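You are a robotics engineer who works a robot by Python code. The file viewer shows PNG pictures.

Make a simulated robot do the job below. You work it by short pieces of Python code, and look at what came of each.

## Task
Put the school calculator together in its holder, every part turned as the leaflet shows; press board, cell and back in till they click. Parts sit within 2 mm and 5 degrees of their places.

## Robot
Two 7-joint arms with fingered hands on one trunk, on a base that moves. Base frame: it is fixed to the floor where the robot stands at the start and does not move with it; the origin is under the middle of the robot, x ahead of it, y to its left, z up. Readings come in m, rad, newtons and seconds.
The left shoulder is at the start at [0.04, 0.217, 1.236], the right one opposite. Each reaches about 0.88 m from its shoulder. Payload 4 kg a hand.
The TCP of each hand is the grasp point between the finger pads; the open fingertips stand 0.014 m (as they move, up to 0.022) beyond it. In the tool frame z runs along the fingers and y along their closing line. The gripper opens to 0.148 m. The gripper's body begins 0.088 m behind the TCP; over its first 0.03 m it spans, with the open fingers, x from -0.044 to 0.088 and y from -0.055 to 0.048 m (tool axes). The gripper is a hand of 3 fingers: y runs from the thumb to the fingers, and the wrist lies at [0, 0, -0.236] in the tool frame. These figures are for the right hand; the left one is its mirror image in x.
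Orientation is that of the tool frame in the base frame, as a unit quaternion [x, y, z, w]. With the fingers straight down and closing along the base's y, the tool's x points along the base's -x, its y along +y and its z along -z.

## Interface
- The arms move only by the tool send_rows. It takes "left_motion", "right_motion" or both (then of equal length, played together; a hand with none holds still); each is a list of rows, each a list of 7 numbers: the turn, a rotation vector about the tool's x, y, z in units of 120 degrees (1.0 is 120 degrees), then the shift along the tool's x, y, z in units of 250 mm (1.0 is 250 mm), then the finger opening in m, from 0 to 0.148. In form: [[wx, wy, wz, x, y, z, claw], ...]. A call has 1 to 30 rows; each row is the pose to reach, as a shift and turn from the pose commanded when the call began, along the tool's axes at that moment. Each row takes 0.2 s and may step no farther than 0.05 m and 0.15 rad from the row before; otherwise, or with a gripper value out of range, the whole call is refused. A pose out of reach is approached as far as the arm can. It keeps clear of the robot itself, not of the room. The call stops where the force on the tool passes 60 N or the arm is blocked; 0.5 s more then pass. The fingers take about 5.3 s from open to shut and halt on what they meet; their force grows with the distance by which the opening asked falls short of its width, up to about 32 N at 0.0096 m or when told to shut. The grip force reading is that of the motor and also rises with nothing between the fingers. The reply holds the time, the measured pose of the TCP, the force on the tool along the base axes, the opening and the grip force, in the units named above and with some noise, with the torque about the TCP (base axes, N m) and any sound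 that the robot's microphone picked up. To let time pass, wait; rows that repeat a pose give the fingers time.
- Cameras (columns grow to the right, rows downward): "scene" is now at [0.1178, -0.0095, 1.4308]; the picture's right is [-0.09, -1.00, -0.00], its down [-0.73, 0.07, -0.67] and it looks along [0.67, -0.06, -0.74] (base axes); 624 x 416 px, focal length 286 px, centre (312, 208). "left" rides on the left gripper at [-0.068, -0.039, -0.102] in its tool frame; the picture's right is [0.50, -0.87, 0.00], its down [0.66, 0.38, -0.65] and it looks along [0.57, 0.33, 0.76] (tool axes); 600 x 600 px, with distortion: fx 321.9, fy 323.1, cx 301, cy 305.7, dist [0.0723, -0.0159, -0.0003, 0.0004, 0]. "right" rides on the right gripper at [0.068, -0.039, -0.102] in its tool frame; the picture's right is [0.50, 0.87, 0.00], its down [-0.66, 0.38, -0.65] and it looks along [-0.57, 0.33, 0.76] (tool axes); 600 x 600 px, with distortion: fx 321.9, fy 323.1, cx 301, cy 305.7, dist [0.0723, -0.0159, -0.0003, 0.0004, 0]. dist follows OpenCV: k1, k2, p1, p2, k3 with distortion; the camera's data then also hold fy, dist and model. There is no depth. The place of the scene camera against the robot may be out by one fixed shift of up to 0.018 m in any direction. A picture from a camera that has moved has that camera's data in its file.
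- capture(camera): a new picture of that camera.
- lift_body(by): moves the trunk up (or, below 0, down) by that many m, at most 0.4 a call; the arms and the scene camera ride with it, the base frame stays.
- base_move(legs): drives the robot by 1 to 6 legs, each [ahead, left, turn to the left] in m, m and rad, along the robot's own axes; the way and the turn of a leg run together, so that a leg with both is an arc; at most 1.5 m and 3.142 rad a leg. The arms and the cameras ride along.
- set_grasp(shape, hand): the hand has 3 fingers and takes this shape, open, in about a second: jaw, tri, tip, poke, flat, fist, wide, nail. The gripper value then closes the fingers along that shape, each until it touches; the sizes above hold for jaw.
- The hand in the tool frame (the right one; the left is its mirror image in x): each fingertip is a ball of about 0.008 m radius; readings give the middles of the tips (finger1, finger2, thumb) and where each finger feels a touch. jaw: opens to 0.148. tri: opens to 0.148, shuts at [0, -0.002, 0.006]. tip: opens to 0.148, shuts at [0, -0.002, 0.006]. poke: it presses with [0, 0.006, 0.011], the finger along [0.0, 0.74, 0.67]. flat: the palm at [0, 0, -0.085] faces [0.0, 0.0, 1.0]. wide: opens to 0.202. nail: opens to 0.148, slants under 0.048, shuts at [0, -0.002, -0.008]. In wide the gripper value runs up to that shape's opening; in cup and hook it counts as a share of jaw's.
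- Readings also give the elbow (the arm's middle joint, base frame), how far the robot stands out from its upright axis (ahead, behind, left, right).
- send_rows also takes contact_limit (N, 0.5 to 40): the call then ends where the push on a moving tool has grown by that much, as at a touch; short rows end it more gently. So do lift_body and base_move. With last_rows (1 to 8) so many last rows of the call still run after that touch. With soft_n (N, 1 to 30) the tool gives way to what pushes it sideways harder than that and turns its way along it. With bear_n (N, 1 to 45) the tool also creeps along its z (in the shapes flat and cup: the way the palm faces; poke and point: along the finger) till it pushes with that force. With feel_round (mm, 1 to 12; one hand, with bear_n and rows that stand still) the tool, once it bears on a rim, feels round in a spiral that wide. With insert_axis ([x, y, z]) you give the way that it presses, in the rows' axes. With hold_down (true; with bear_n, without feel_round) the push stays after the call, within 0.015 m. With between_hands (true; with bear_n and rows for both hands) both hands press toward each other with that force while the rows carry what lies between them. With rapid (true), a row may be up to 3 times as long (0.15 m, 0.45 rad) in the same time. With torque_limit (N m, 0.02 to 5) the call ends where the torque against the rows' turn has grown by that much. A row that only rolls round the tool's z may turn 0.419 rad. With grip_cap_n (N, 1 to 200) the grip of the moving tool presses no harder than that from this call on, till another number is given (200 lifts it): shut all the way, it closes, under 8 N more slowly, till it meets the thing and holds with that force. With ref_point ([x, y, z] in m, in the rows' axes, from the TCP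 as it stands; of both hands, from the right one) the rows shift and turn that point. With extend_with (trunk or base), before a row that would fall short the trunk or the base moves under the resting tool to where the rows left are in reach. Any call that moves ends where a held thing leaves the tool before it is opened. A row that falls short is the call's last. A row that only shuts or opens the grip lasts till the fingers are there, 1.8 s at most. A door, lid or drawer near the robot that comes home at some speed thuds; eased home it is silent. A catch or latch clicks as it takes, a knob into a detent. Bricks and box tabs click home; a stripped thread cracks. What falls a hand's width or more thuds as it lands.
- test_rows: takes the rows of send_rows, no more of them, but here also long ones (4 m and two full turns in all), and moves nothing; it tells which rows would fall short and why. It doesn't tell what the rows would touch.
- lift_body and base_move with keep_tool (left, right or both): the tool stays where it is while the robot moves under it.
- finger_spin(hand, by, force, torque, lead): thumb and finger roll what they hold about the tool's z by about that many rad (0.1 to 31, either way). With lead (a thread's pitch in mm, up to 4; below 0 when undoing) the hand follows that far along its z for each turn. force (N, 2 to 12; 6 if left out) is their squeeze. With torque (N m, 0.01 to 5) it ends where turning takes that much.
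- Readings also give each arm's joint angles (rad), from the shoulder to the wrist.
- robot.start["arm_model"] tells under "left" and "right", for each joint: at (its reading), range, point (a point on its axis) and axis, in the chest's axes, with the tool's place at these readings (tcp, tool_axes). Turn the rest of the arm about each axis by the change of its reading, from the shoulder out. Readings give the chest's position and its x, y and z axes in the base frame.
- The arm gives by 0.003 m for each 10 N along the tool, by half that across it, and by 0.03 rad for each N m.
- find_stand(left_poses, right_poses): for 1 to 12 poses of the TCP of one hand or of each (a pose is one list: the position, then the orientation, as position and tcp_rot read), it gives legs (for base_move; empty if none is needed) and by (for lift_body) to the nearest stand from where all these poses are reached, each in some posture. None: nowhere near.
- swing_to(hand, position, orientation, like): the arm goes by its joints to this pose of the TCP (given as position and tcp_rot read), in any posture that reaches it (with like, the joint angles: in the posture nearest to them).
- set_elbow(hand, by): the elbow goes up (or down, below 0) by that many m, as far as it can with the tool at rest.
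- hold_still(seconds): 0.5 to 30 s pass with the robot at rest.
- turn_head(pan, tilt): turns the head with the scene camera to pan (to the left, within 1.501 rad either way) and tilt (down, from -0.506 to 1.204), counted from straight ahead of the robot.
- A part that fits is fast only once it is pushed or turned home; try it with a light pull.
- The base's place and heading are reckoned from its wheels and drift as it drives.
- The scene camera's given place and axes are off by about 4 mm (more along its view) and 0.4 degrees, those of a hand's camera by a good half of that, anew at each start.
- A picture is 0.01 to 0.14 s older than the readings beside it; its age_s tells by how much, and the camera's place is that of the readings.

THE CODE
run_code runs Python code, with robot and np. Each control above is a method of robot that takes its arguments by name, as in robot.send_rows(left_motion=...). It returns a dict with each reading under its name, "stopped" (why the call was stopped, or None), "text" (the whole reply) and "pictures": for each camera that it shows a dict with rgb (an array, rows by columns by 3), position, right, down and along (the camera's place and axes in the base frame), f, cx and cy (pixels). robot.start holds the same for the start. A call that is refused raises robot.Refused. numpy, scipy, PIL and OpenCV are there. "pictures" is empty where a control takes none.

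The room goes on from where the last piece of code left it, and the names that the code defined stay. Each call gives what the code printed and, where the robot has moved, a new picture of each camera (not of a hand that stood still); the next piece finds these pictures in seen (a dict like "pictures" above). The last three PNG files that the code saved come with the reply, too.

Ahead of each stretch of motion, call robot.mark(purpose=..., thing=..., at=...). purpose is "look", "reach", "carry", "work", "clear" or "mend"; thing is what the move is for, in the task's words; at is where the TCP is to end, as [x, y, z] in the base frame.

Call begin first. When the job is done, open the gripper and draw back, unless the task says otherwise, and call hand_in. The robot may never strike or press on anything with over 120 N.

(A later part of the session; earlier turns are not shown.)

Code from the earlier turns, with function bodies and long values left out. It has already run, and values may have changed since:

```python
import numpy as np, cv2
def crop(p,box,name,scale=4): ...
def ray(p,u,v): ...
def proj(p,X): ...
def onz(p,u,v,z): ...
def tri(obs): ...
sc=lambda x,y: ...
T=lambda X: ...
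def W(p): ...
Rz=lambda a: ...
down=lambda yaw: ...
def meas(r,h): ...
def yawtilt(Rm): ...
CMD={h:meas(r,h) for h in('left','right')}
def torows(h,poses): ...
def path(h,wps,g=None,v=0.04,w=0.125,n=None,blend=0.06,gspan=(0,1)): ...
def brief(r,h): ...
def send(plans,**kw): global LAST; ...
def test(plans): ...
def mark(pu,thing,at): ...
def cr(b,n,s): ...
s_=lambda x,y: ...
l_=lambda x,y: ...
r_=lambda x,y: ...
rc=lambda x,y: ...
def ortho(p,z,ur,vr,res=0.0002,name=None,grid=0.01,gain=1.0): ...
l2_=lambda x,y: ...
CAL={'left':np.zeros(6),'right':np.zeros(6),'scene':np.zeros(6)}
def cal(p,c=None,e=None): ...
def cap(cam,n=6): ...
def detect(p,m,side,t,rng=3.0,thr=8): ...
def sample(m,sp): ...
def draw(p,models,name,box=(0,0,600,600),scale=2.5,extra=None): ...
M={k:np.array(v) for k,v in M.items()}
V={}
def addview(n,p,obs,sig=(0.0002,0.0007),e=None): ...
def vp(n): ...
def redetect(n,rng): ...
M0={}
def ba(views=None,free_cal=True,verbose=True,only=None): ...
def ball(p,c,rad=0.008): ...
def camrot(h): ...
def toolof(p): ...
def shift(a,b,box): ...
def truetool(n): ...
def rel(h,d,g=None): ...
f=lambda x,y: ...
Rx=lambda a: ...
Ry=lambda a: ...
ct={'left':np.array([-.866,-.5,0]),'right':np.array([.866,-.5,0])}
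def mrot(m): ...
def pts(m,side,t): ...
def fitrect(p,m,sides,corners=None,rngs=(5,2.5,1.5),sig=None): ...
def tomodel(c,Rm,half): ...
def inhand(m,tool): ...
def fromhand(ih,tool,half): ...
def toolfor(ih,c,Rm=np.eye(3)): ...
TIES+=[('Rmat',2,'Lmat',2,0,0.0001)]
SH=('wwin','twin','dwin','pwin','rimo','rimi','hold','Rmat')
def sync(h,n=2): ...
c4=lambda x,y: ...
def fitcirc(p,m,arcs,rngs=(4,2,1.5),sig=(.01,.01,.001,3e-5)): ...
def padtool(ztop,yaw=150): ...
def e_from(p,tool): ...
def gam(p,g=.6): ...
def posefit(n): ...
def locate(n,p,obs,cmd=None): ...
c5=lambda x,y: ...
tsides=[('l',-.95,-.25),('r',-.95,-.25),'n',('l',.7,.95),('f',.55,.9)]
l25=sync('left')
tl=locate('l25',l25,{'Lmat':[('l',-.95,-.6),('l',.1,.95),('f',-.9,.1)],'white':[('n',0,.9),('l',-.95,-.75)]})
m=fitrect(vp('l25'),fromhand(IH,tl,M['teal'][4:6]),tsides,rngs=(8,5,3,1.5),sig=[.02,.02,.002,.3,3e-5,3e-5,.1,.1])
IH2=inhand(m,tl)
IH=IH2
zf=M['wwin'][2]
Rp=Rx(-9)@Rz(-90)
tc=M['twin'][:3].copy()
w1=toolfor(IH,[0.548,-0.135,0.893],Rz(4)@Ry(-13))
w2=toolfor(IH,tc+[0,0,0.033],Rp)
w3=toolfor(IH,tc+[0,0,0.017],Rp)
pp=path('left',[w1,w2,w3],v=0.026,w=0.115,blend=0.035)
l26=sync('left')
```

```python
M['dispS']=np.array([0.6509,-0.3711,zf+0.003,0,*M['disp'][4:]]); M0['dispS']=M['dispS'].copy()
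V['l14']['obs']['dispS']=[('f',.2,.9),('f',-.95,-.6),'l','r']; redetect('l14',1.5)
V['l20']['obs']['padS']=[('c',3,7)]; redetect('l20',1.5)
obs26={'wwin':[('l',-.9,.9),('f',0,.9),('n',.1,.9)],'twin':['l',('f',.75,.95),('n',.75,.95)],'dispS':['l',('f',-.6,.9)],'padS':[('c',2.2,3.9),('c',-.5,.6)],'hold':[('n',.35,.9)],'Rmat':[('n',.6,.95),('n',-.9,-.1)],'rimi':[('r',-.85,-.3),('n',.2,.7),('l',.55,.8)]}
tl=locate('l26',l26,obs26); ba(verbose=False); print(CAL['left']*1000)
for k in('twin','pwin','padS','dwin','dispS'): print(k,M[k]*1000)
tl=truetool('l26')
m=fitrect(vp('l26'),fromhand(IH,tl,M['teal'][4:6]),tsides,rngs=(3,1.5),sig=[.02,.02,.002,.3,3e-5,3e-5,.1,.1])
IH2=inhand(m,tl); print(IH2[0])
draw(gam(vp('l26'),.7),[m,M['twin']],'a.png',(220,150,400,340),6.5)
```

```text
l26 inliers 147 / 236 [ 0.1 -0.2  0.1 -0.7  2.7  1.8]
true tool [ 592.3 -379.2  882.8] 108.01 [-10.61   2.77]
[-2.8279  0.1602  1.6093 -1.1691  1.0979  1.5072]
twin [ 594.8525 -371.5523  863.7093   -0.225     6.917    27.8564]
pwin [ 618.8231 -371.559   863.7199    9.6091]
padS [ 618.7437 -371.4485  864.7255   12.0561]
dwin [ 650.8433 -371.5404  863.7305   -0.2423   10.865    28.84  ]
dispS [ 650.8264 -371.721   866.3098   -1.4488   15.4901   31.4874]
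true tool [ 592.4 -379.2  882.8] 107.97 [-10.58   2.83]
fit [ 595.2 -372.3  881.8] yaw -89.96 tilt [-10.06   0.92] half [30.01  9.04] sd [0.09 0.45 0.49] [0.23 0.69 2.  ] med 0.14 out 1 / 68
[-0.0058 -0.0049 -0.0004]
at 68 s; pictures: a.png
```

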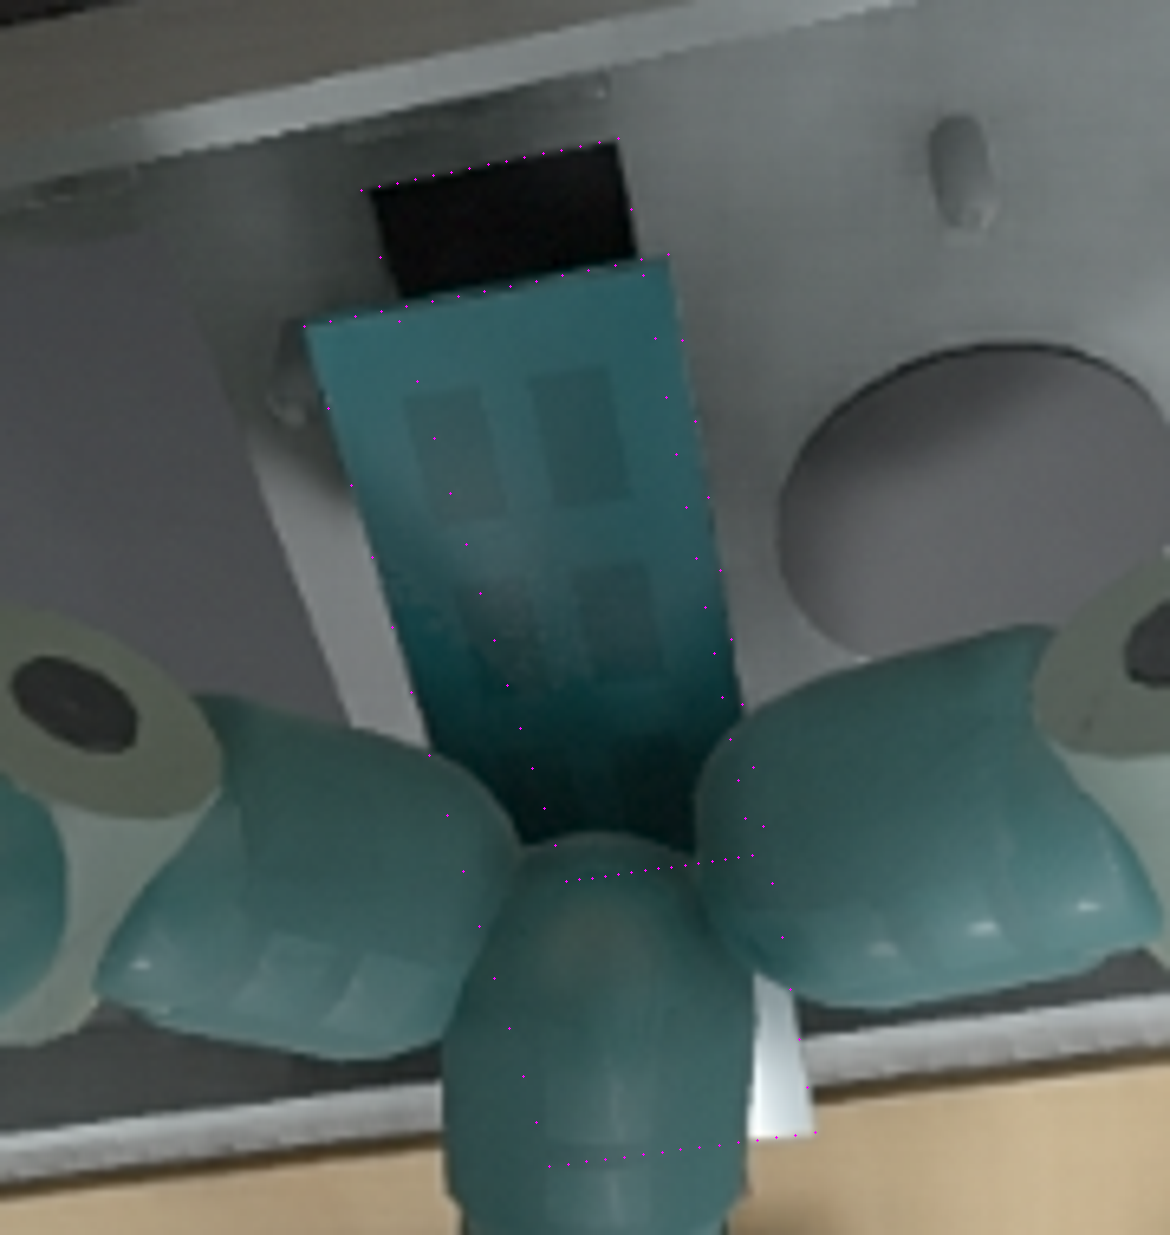

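```python
IH=(IH[0],IH2[1]); CMD['left']=tl; tc=M['twin'][:3]+[-0.0001,0.0003,0]; zf=tc[2]
c=tl[0]+tl[1]@IH[0]
r=send({'left':[rel('left',tc+[0,0,z]-c) for z in(0.014,0.011,0.008,0.006,0.0045,0.0035,0.0028)]},contact_limit=2)
l27=sync('left'); tl=locate('l27',l27,obs26)
m=fitrect(vp('l27'),fromhand(IH,tl,M['teal'][4:6]),tsides,rngs=(7,4,2,1.5),sig=[.02,.02,.0007,.3,3e-5,3e-5,.1,.05])
draw(gam(vp('l27'),.7),[m,M['twin'],M['padS'],M['wwin']],'a.png',(200,160,420,350),6.5)
```

```text
t=70.3 stop=stopped in row 7 (left hand): the force on the tool changed by as much as was asked; the commanded pose now lies on the row's line, as far along as the tool got left p=[ 0.5918 -0.3788  0.8692] yaw=108.13 tilt=[-10.349   3.01 ] F=[0.1445 0.1706 1.1   ] Tq=[0.0021 0.0509 0.02  ] w=0.0056 gf=4.5
   tips [[-0.0082, 0.0072, -0.0069], [-0.0007, -0.0006, -0.0115], [-0.0008, -0.0164, -0.0078]] q [1.468, 0.25, -1.705, 1.808, -2.089, 1.494, 1.447]
   extra {'left_touch': [[-0.0066, 0.0034, -0.0007], None, [0.0001, -0.0119, -0.0005]], "left joints allow a turn about the tool's z of": [4.538, -2.094], 'stopped in row 7 (left hand)': "the force on the tool changed by as much as was asked; the commanded pose now lies on the row's line, as far along as the tool got"}
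    []
read [ 593.5 -377.3  868.8] 108.09 [-10.26   2.88]  cmd [ 591.8 -378.8  869.2] 107.97 [-10.58   2.83]
l27 inliers 106 / 236 [-1.4  0.6  0.8 -0.5 -1.9 -0.2]
true tool [ 591.7 -378.1  868.9] 108.02 [-10.26   2.98]
fit [ 594.6 -370.3  868.6] yaw -89.20 tilt [-7.73 -0.57] half [30.01  9.05] sd [0.08 0.39 0.41] [0.17 0.54 1.49] med 0.09 out 0 / 64
at 70 s; pictures: scene, left, a.png
```

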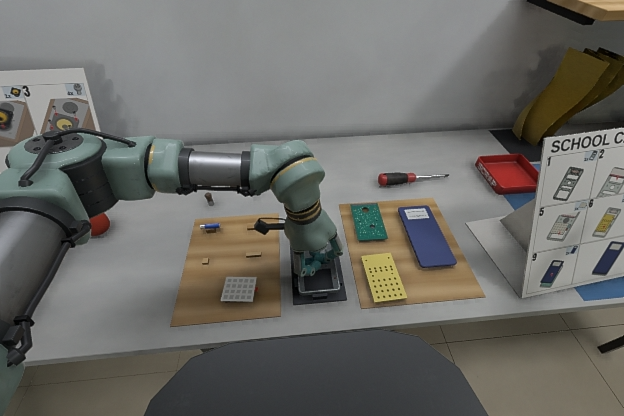

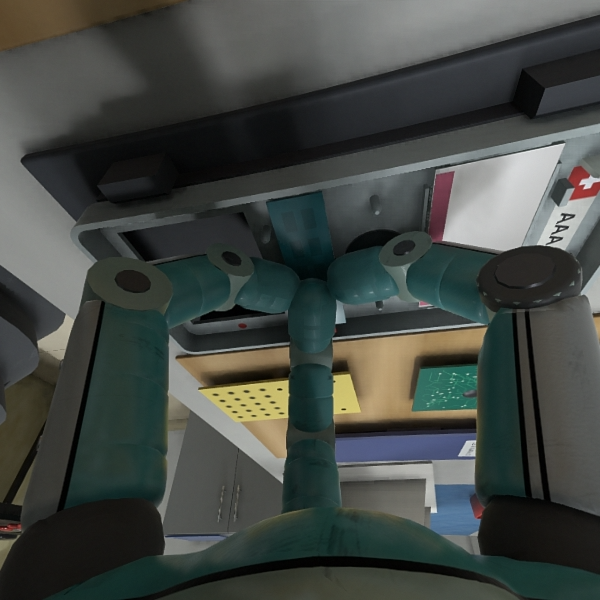

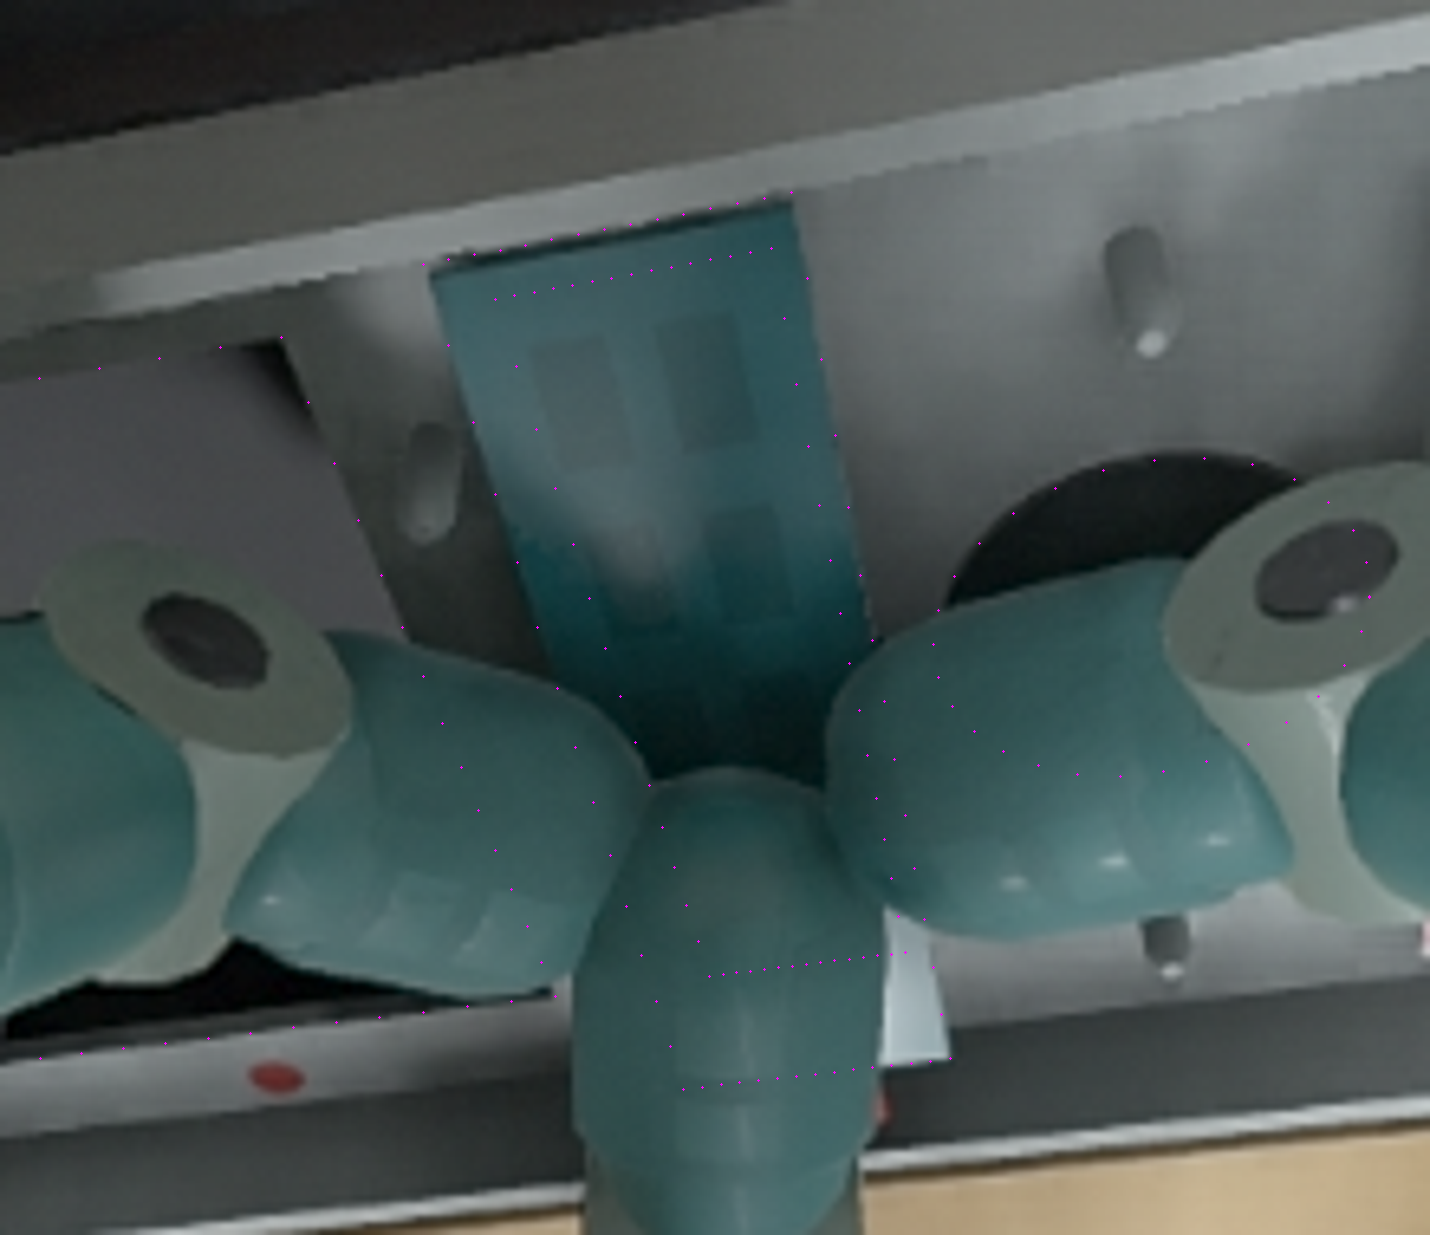

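```python
CMD['left']=tl
r=send({'left':[rel('left',[0.0001,-0.0006,-0.0012]),rel('left',[0.0002,-0.0012,-0.0016],0.009),rel('left',[0.0004,-0.0022,-0.0016],0.013),rel('left',[0.0006,-0.003,-0.0012],0.018),rel('left',[0.0008,-0.003,0.0],0.025)]})
l28=sync('left'); tl=locate('l28',l28,obs26)
M['tealS']=np.r_[M['twin'][:2],zf+0.0011,-np.pi/2,M['teal'][4:]]
draw(gam(vp('l28'),.7),[M['tealS'],M['padS'],M['wwin']],'a.png',(200,160,420,350),6.5)
```

```text
t=72.1 stop=None left p=[ 0.5915 -0.3813  0.8679] yaw=107.97 tilt=[-10.3431   2.8631] F=[ 0.0237  0.0972 -1.    ] Tq=[-0.0218 -0.005   0.01  ] w=0.0255 gf=0.1
   tips [[-0.018, 0.0107, -0.0094], [0.0172, 0.0104, -0.0079], [0.0001, -0.0214, -0.0092]] q [1.466, 0.244, -1.703, 1.805, -2.091, 1.492, 1.449]
   extra {"left joints allow a turn about the tool's z of": [4.538, -2.094]}
    []
read [ 591.3 -381.6  867.7] 107.96 [-10.48   2.89]  cmd [ 592.5 -381.1  868.9] 108.02 [-10.26   2.98]
l28 inliers 105 / 236 [ 0.3 -0.1 -1.4  0.6  0.  -2.1]
true tool [ 591.8 -380.4  868.4] 108.05 [-10.43   2.96]
at 72 s; pictures: scene, left, a.png
```

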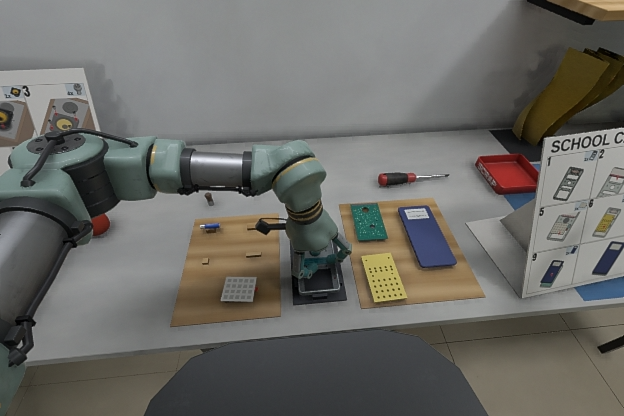

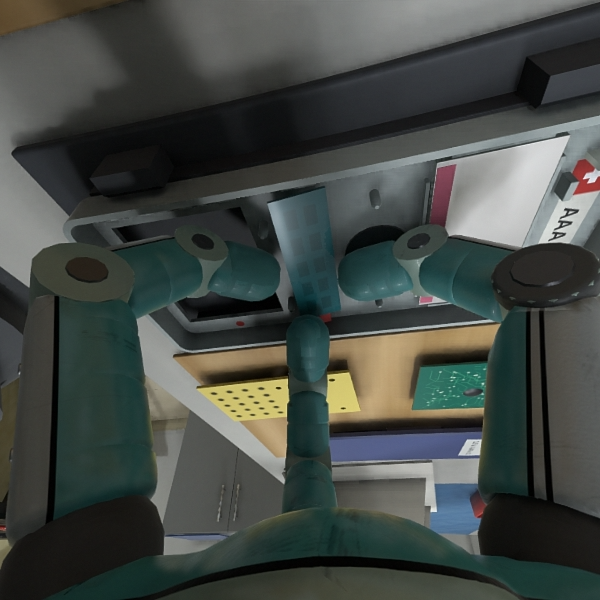

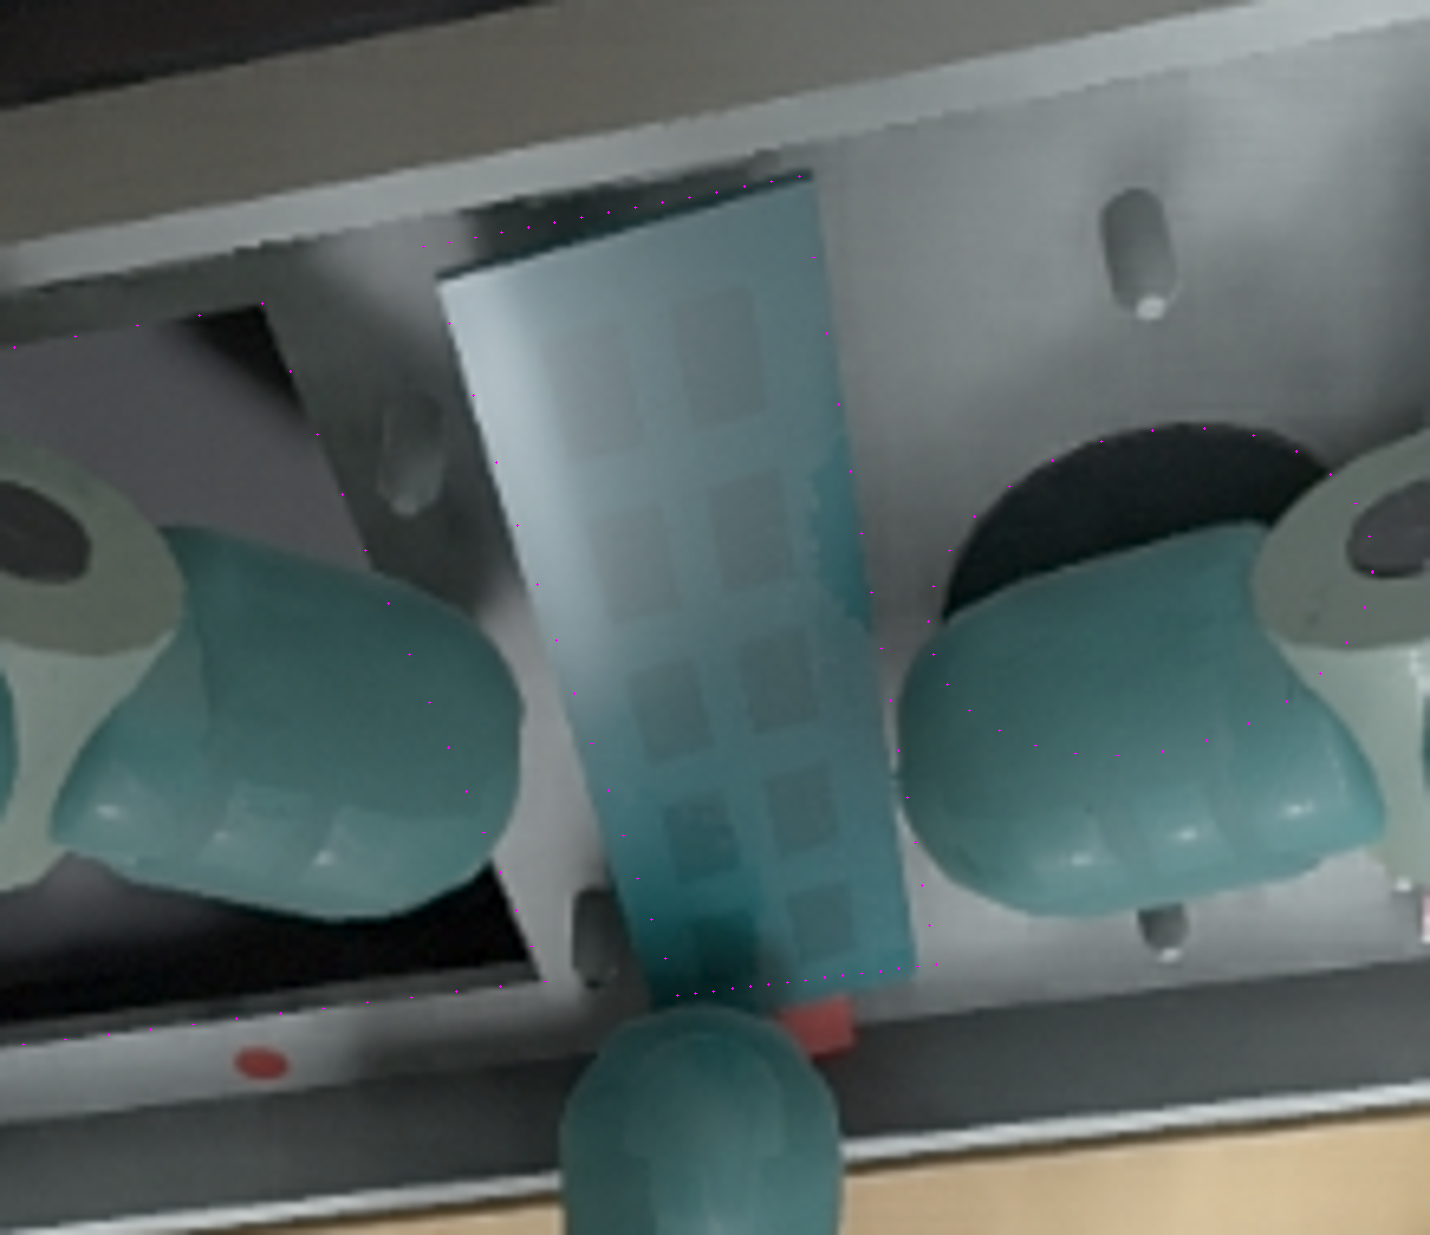

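```python
c6=lambda x,y:np.array([200+x/6.5-.5,160+y/6.5-.5])
l28=sync('left'); tl=locate('l28',l28,obs26)
ts2=['l',('r',-.9,.4),'n',('f',.55,.9)]
m=fitrect(vp('l28'),M['tealS'],ts2,dict(nl=c6(813,182),nr=c6(438,285),fl=c6(917,984)),rngs=(1.5,1),sig=[.02,.02,.003,.3,3e-5,3e-5,.2,.3])
for s in 'lr': print(s,pts(m,s,np.array([-1.,0,1]))*1000)
Rm=mrot(m)
for a in(-27.2,27.2):
    for b in(-6.3,6.3): print(a,b,m[:3]*1000+Rm@[a,b,-4.5])
print(M['twin']*1000)
for t in r['left_fingertips']: print((tl[0]+tl[1]@t)*1000)
draw(gam(vp('l28'),.7),[m],'a.png',(200,160,420,350),6.5)
```

```text
read [ 591.3 -381.6  867.7] 107.96 [-10.48   2.89]  cmd [ 592.5 -381.1  868.9] 108.02 [-10.26   2.98]
l28 inliers 105 / 236 [ 0.3 -0.1 -1.4  0.6  0.  -2.1]
true tool [ 591.8 -380.4  868.4] 108.05 [-10.43   2.96]
fit [ 594.7 -371.5  866.9] yaw -91.97 tilt [-0.07 11.89] half [30.01  9.04] sd [0.13 0.47 0.56] [0.22 0.41 1.24] med 0.04 out 0 / 49
l [[ 604.5974 -341.7742  864.8347]
 [ 603.591  -371.7653  865.0829]
 [ 602.5845 -401.7564  865.3311]]
r [[ 586.9078 -341.1497  868.5573]
 [ 585.9013 -371.1408  868.8055]
 [ 584.8948 -401.1319  869.0537]]
-27.2 -6.3 [ 588.5702 -344.0571  863.6123]
-27.2 6.3 [ 600.8928 -344.4921  861.0192]
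27.2 -6.3 [ 586.7457 -398.4247  864.0623]
27.2 6.3 [ 599.0683 -398.8597  861.4691]
[ 594.8525 -371.5523  863.7093   -0.225     6.917    27.8564]
[ 576.4661 -365.0655  875.944 ]
[ 587.7224 -398.2128  879.9358]
[ 612.5702 -372.4146  875.2051]
at 72 s; pictures: a.png
```

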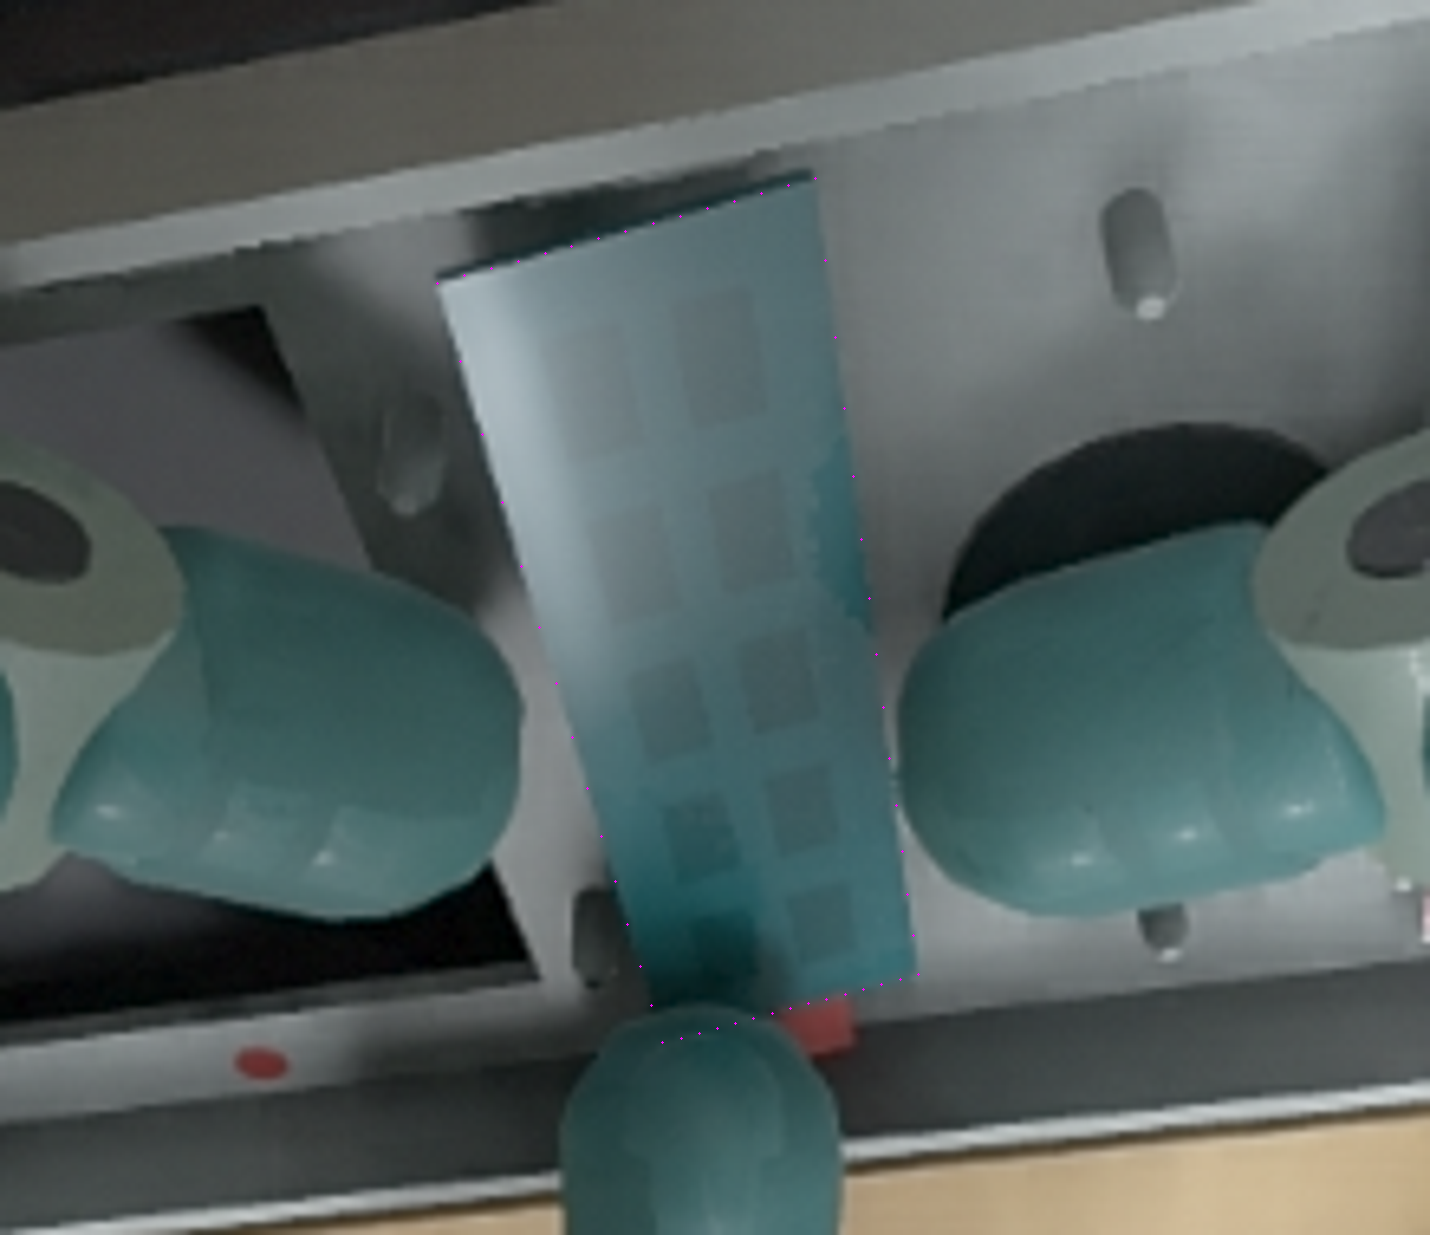

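```python
CMD['left']=tl
mark('mend','teal key strip',tl[0]+[0.0045,-0.004,0])
r=send({'left':[rel('left',d) for d in([0.0015,-0.003,0.0001],[0.003,-0.004,0.0002],[0.0039,-0.004,0.0002],[0.0046,-0.004,0.0002])]},contact_limit=3)
l29=sync('left'); tl=locate('l29',l29,obs26)
draw(gam(vp('l29'),.7),[M['tealS'],M['padS'],M['wwin']],'a.png',(180,150,420,350),6)
```

```text
t=73.2 stop=None left p=[ 0.5971 -0.3856  0.8682] yaw=107.97 tilt=[-10.3431   2.8631] F=[-0.9006  0.5282  0.4   ] Tq=[-0.0168 -0.0268  0.02  ] w=0.026 gf=0.1
   tips [[-0.018, 0.0107, -0.0094], [0.0172, 0.0104, -0.0079], [0.0007, -0.021, -0.0079]] q [1.466, 0.23, -1.703, 1.775, -2.084, 1.492, 1.435]
   extra {'left_touch': [None, [0.0221, 0.0125, -0.0016], None], "left joints allow a turn about the tool's z of": [4.538, -2.094]}
    []
read [ 597.2 -385.8  868.2] 108.19 [-10.42   2.99]  cmd [ 596.4 -384.4  868.6] 108.05 [-10.43   2.96]
l29 inliers 112 / 236 [-0.9 -0.5 -0.4 -0.1 -0.4  2.2]
true tool [ 596.4 -385.   868. ] 108.08 [-10.44   2.93]
at 73 s; pictures: scene, left, a.png
```

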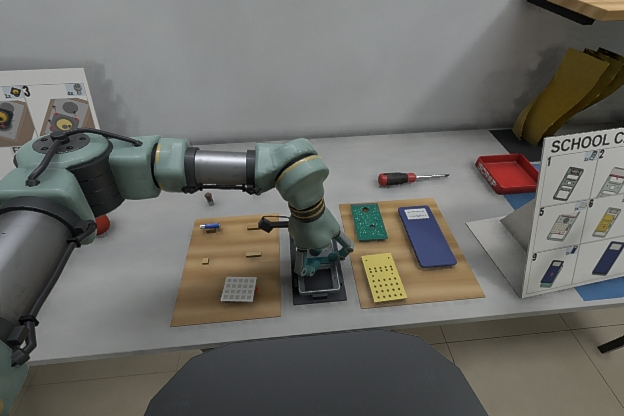

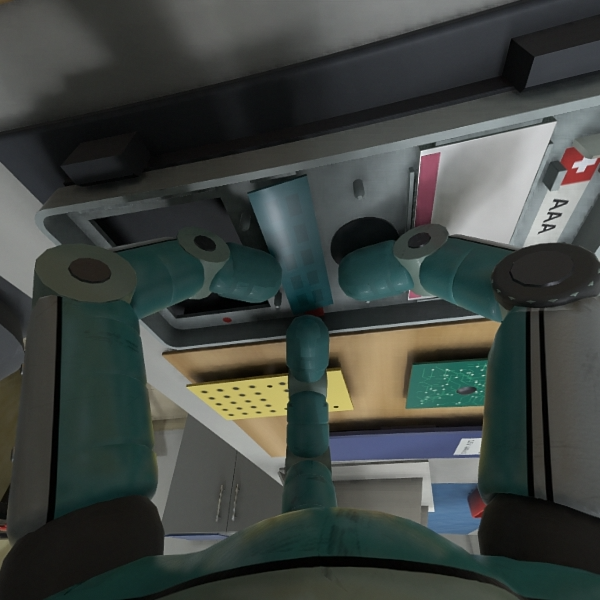

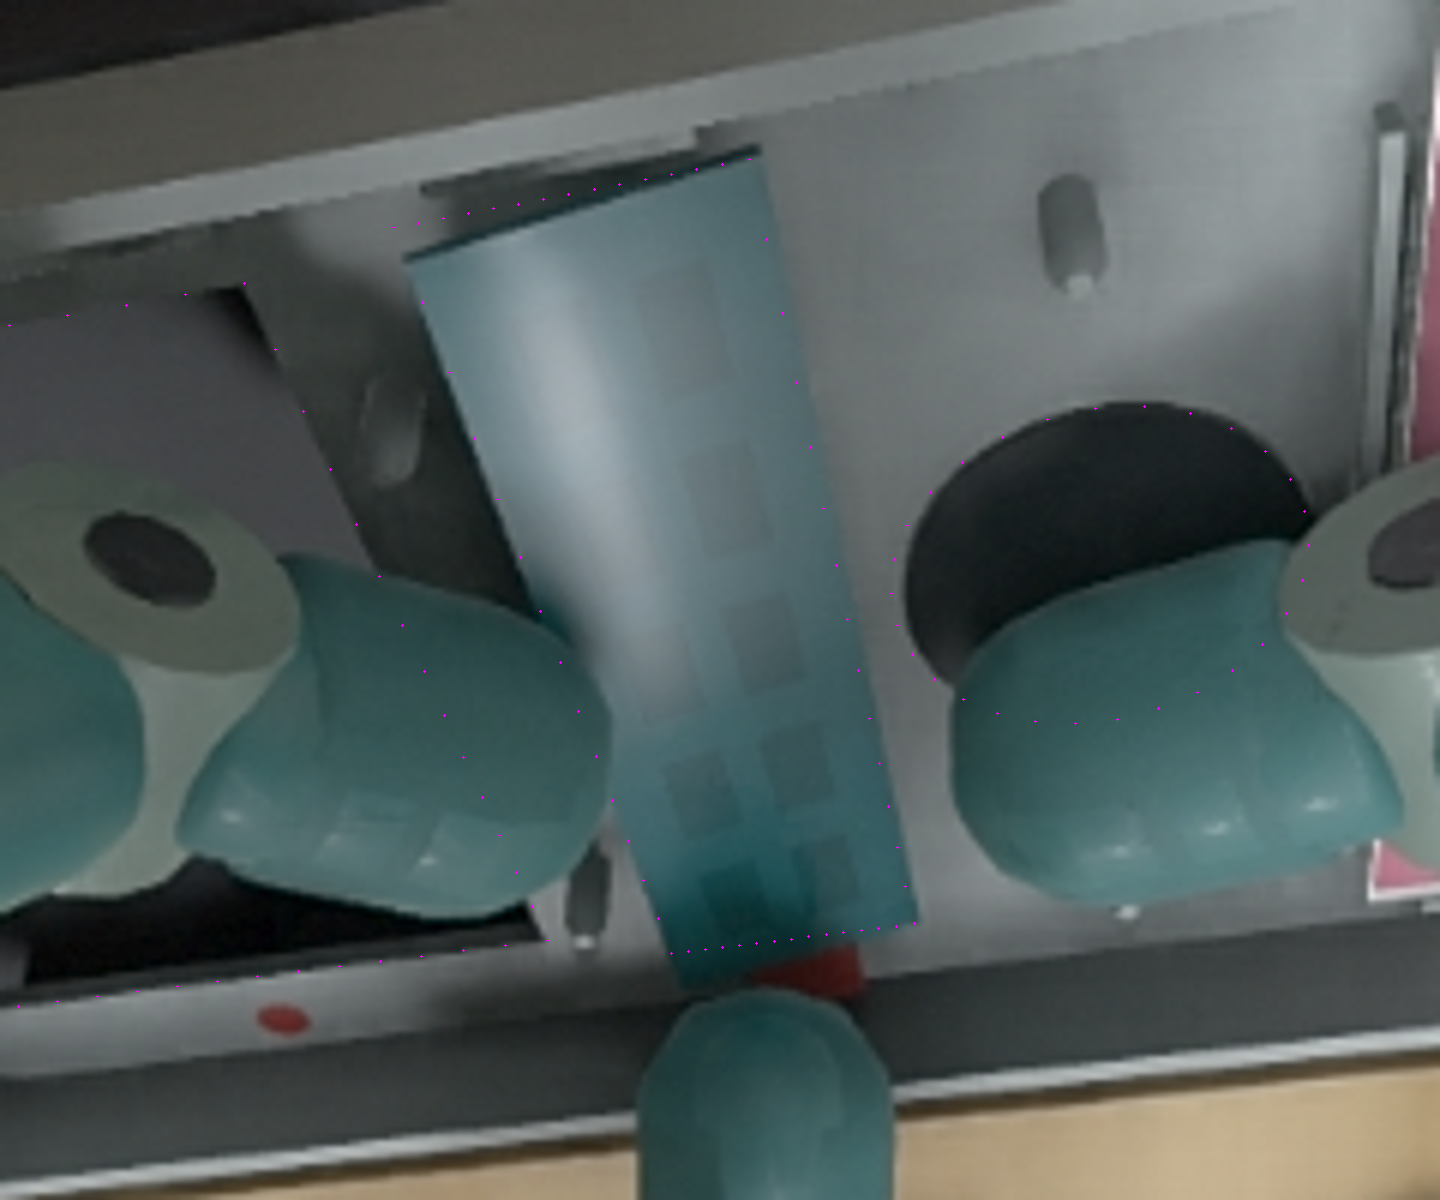

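```python
c6=lambda x,y:np.array([180+x/6-.5,150+y/6-.5])
m=fitrect(vp('l29'),m,['l',('r',-.9,-.2),('r',.65,.9),'n',('f',.55,.9)],dict(nl=c6(762,155),nr=c6(405,265),fl=c6(922,921)),rngs=(1.5,1),sig=[.02,.02,.003,.3,3e-5,3e-5,.2,.3])
Rm=mrot(m)
for a in(-27.2,27.2):
    for b in(-6.3,6.3): print(a,b,m[:3]*1000+Rm@[a,b,-4.5])
```

```text
fit [ 595.7 -371.3  866.8] yaw -90.10 tilt [ 0.02 12.15] half [30.01  9.04] sd [0.16 0.46 0.56] [0.16 0.48 1.21] med 0.08 out 0 / 64
-27.2 -6.3 [ 588.6322 -344.0985  863.7289]
-27.2 6.3 [ 600.9501 -344.1203  861.0778]
27.2 -6.3 [ 588.5373 -398.4985  863.7333]
27.2 6.3 [ 600.8552 -398.5202  861.0822]
at 73 s; pictures: none, as the robot has not moved
```

```python
CMD['left']=tl
mark('clear','teal key strip',tl[0]+[-0.003,0.002,0])
r=send({'left':[rel('left',d) for d in([-0.0015,0.001,0.0],[-0.0032,0.002,0.0])]})
l30=sync('left'); tl=locate('l30',l30,obs26)
draw(gam(vp('l30'),.7),[M['tealS'],M['padS'],M['wwin']],'a.png',(180,150,420,350),6)
```

```text
t=74.1 stop=None left p=[ 0.5931 -0.3821  0.8693] yaw=107.97 tilt=[-10.3431   2.8631] F=[ 0.6091 -0.4572  0.9   ] Tq=[0.0265 0.0244 0.    ] w=0.0259 gf=0.2
   tips [[-0.018, 0.0107, -0.0094], [0.0181, 0.01, -0.0077], [0.0007, -0.021, -0.0079]] q [1.466, 0.237, -1.703, 1.792, -2.089, 1.492, 1.445]
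   extra {"left joints allow a turn about the tool's z of": [4.538, -2.094]}
    []
read [ 593.2 -384.5  869.5] 108.03 [-10.35   2.89]  cmd [ 593.2 -383.   868. ] 108.08 [-10.44   2.93]
l30 inliers 104 / 236 [ 0.  -2.  -1.1 -1.  -0.2 -0.6]
true tool [ 593.6 -382.5  868.7] 108.05 [-10.39   2.93]
at 74 s; pictures: scene, left, a.png
```

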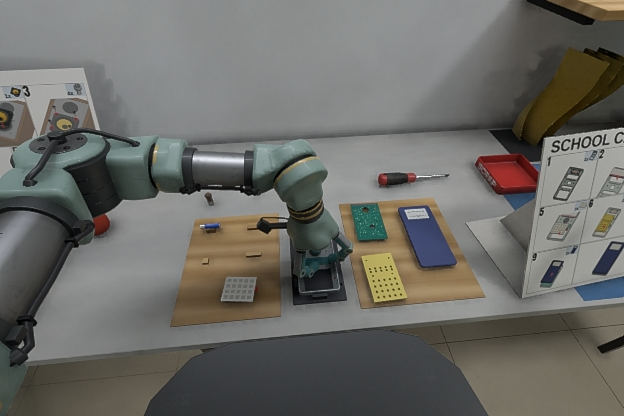

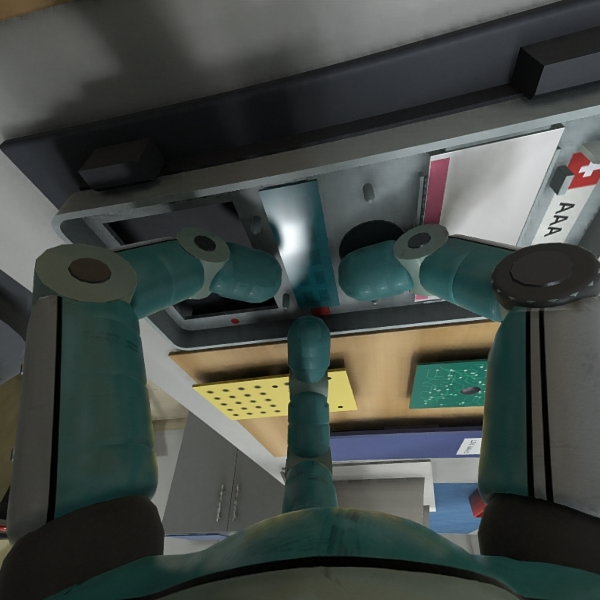

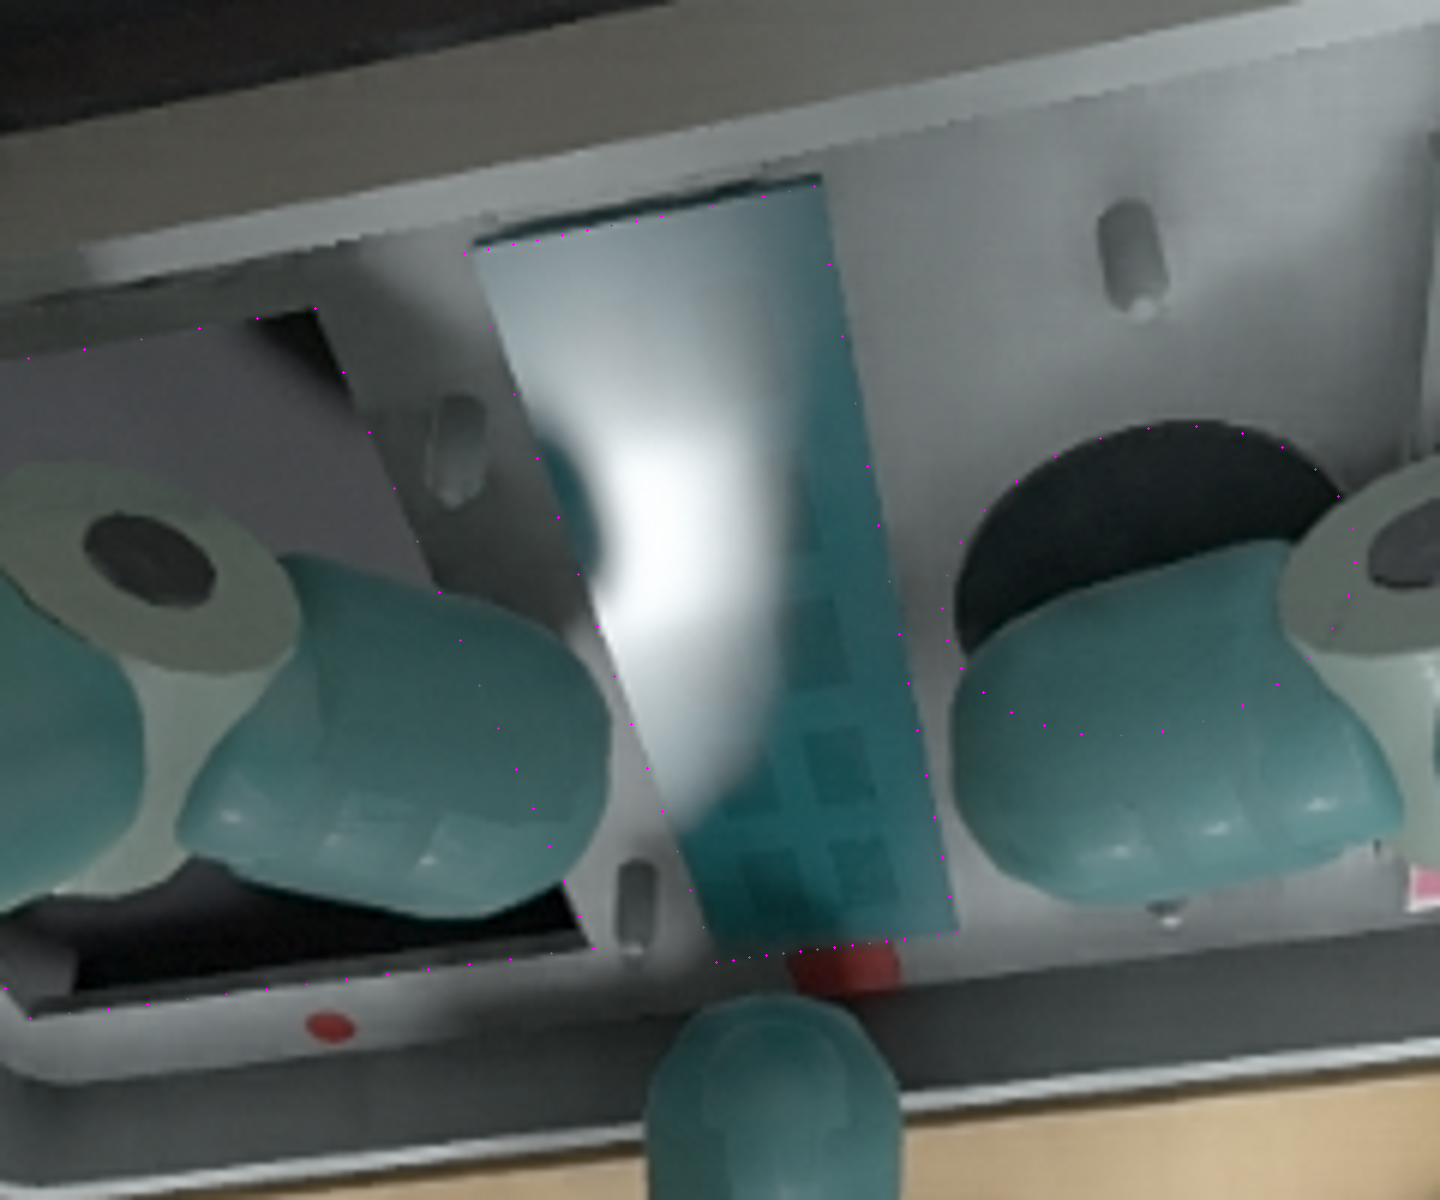

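```python
m=fitrect(vp('l30'),M['tealS'],['l',('r',-.9,.4),('f',.6,.9)],rngs=(2,1.5),sig=[.02,.02,.002,.3,3e-5,3e-5,.05,.05])
M['tealS'][[0,1,3]]=m[[0,1,3]]
for i in(4,5): TIES.append(('tealS',i,'teal',i,0,0.00005))
CMD['left']=tl
m=M['white']; ph=np.degrees(m[3]); Rg=Rz(ph)@Rx(-6)@down(120)
def wpose(ztip): return m[:3]+Rz(ph)@[0,-0.0065,-0.00055]-Rg@(ct['left']*0.01915+[0,0,ztip])
pg=wpose(-0.001); print(pg)
mark('reach','white key plate',pg)
r=send({'left':path('left',[(tl[0]+[0,0.003,0.03],tl[1]),(pg+[0.002,-0.012,0.036],Rg),(pg+[0,0,0.018],Rg)],v=0.028,blend=0.05,g=0.060,gspan=(.2,.85))})
l31=sync('left'); draw(gam(cal(l31),.8),[M[k] for k in('white','Lmat','hold','rimo')],'a.png',(0,0,600,450),2.7)
```

```text
fit [ 595.2 -371.3  865. ] yaw -90.17 tilt [ 0.09 -0.08] half [30.01  9.04] sd [0.15 1.91 0.89] [0.33 1.68 2.5 ] med 0.06 out 0 / 38
[ 0.5449 -0.2436  0.8656]
t=76.4 stop=None left p=[ 0.5455 -0.245   0.8837] yaw=113.38 tilt=[-5.8982  0.4765] F=[-0.5854  0.5543  0.6   ] Tq=[ 0.0073 -0.0121 -0.03  ] w=0.0592 gf=0.1
   tips [[-0.0337, 0.0189, -0.0004], [0.0323, 0.0187, -0.0007], [-0.0001, -0.0367, -0.0009]] q [1.527, 0.585, -1.756, 2.21, -2.192, 1.574, 1.587]
   extra {"left joints allow a turn about the tool's z of": [4.887, -2.094]}
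    []
read [ 546.5 -245.1  883.9] 113.3 [-5.79  0.56]  cmd [ 544.9 -243.6  883.6] 113.22 [-5.96  0.71]
at 76 s; pictures: scene, left, a.png
```

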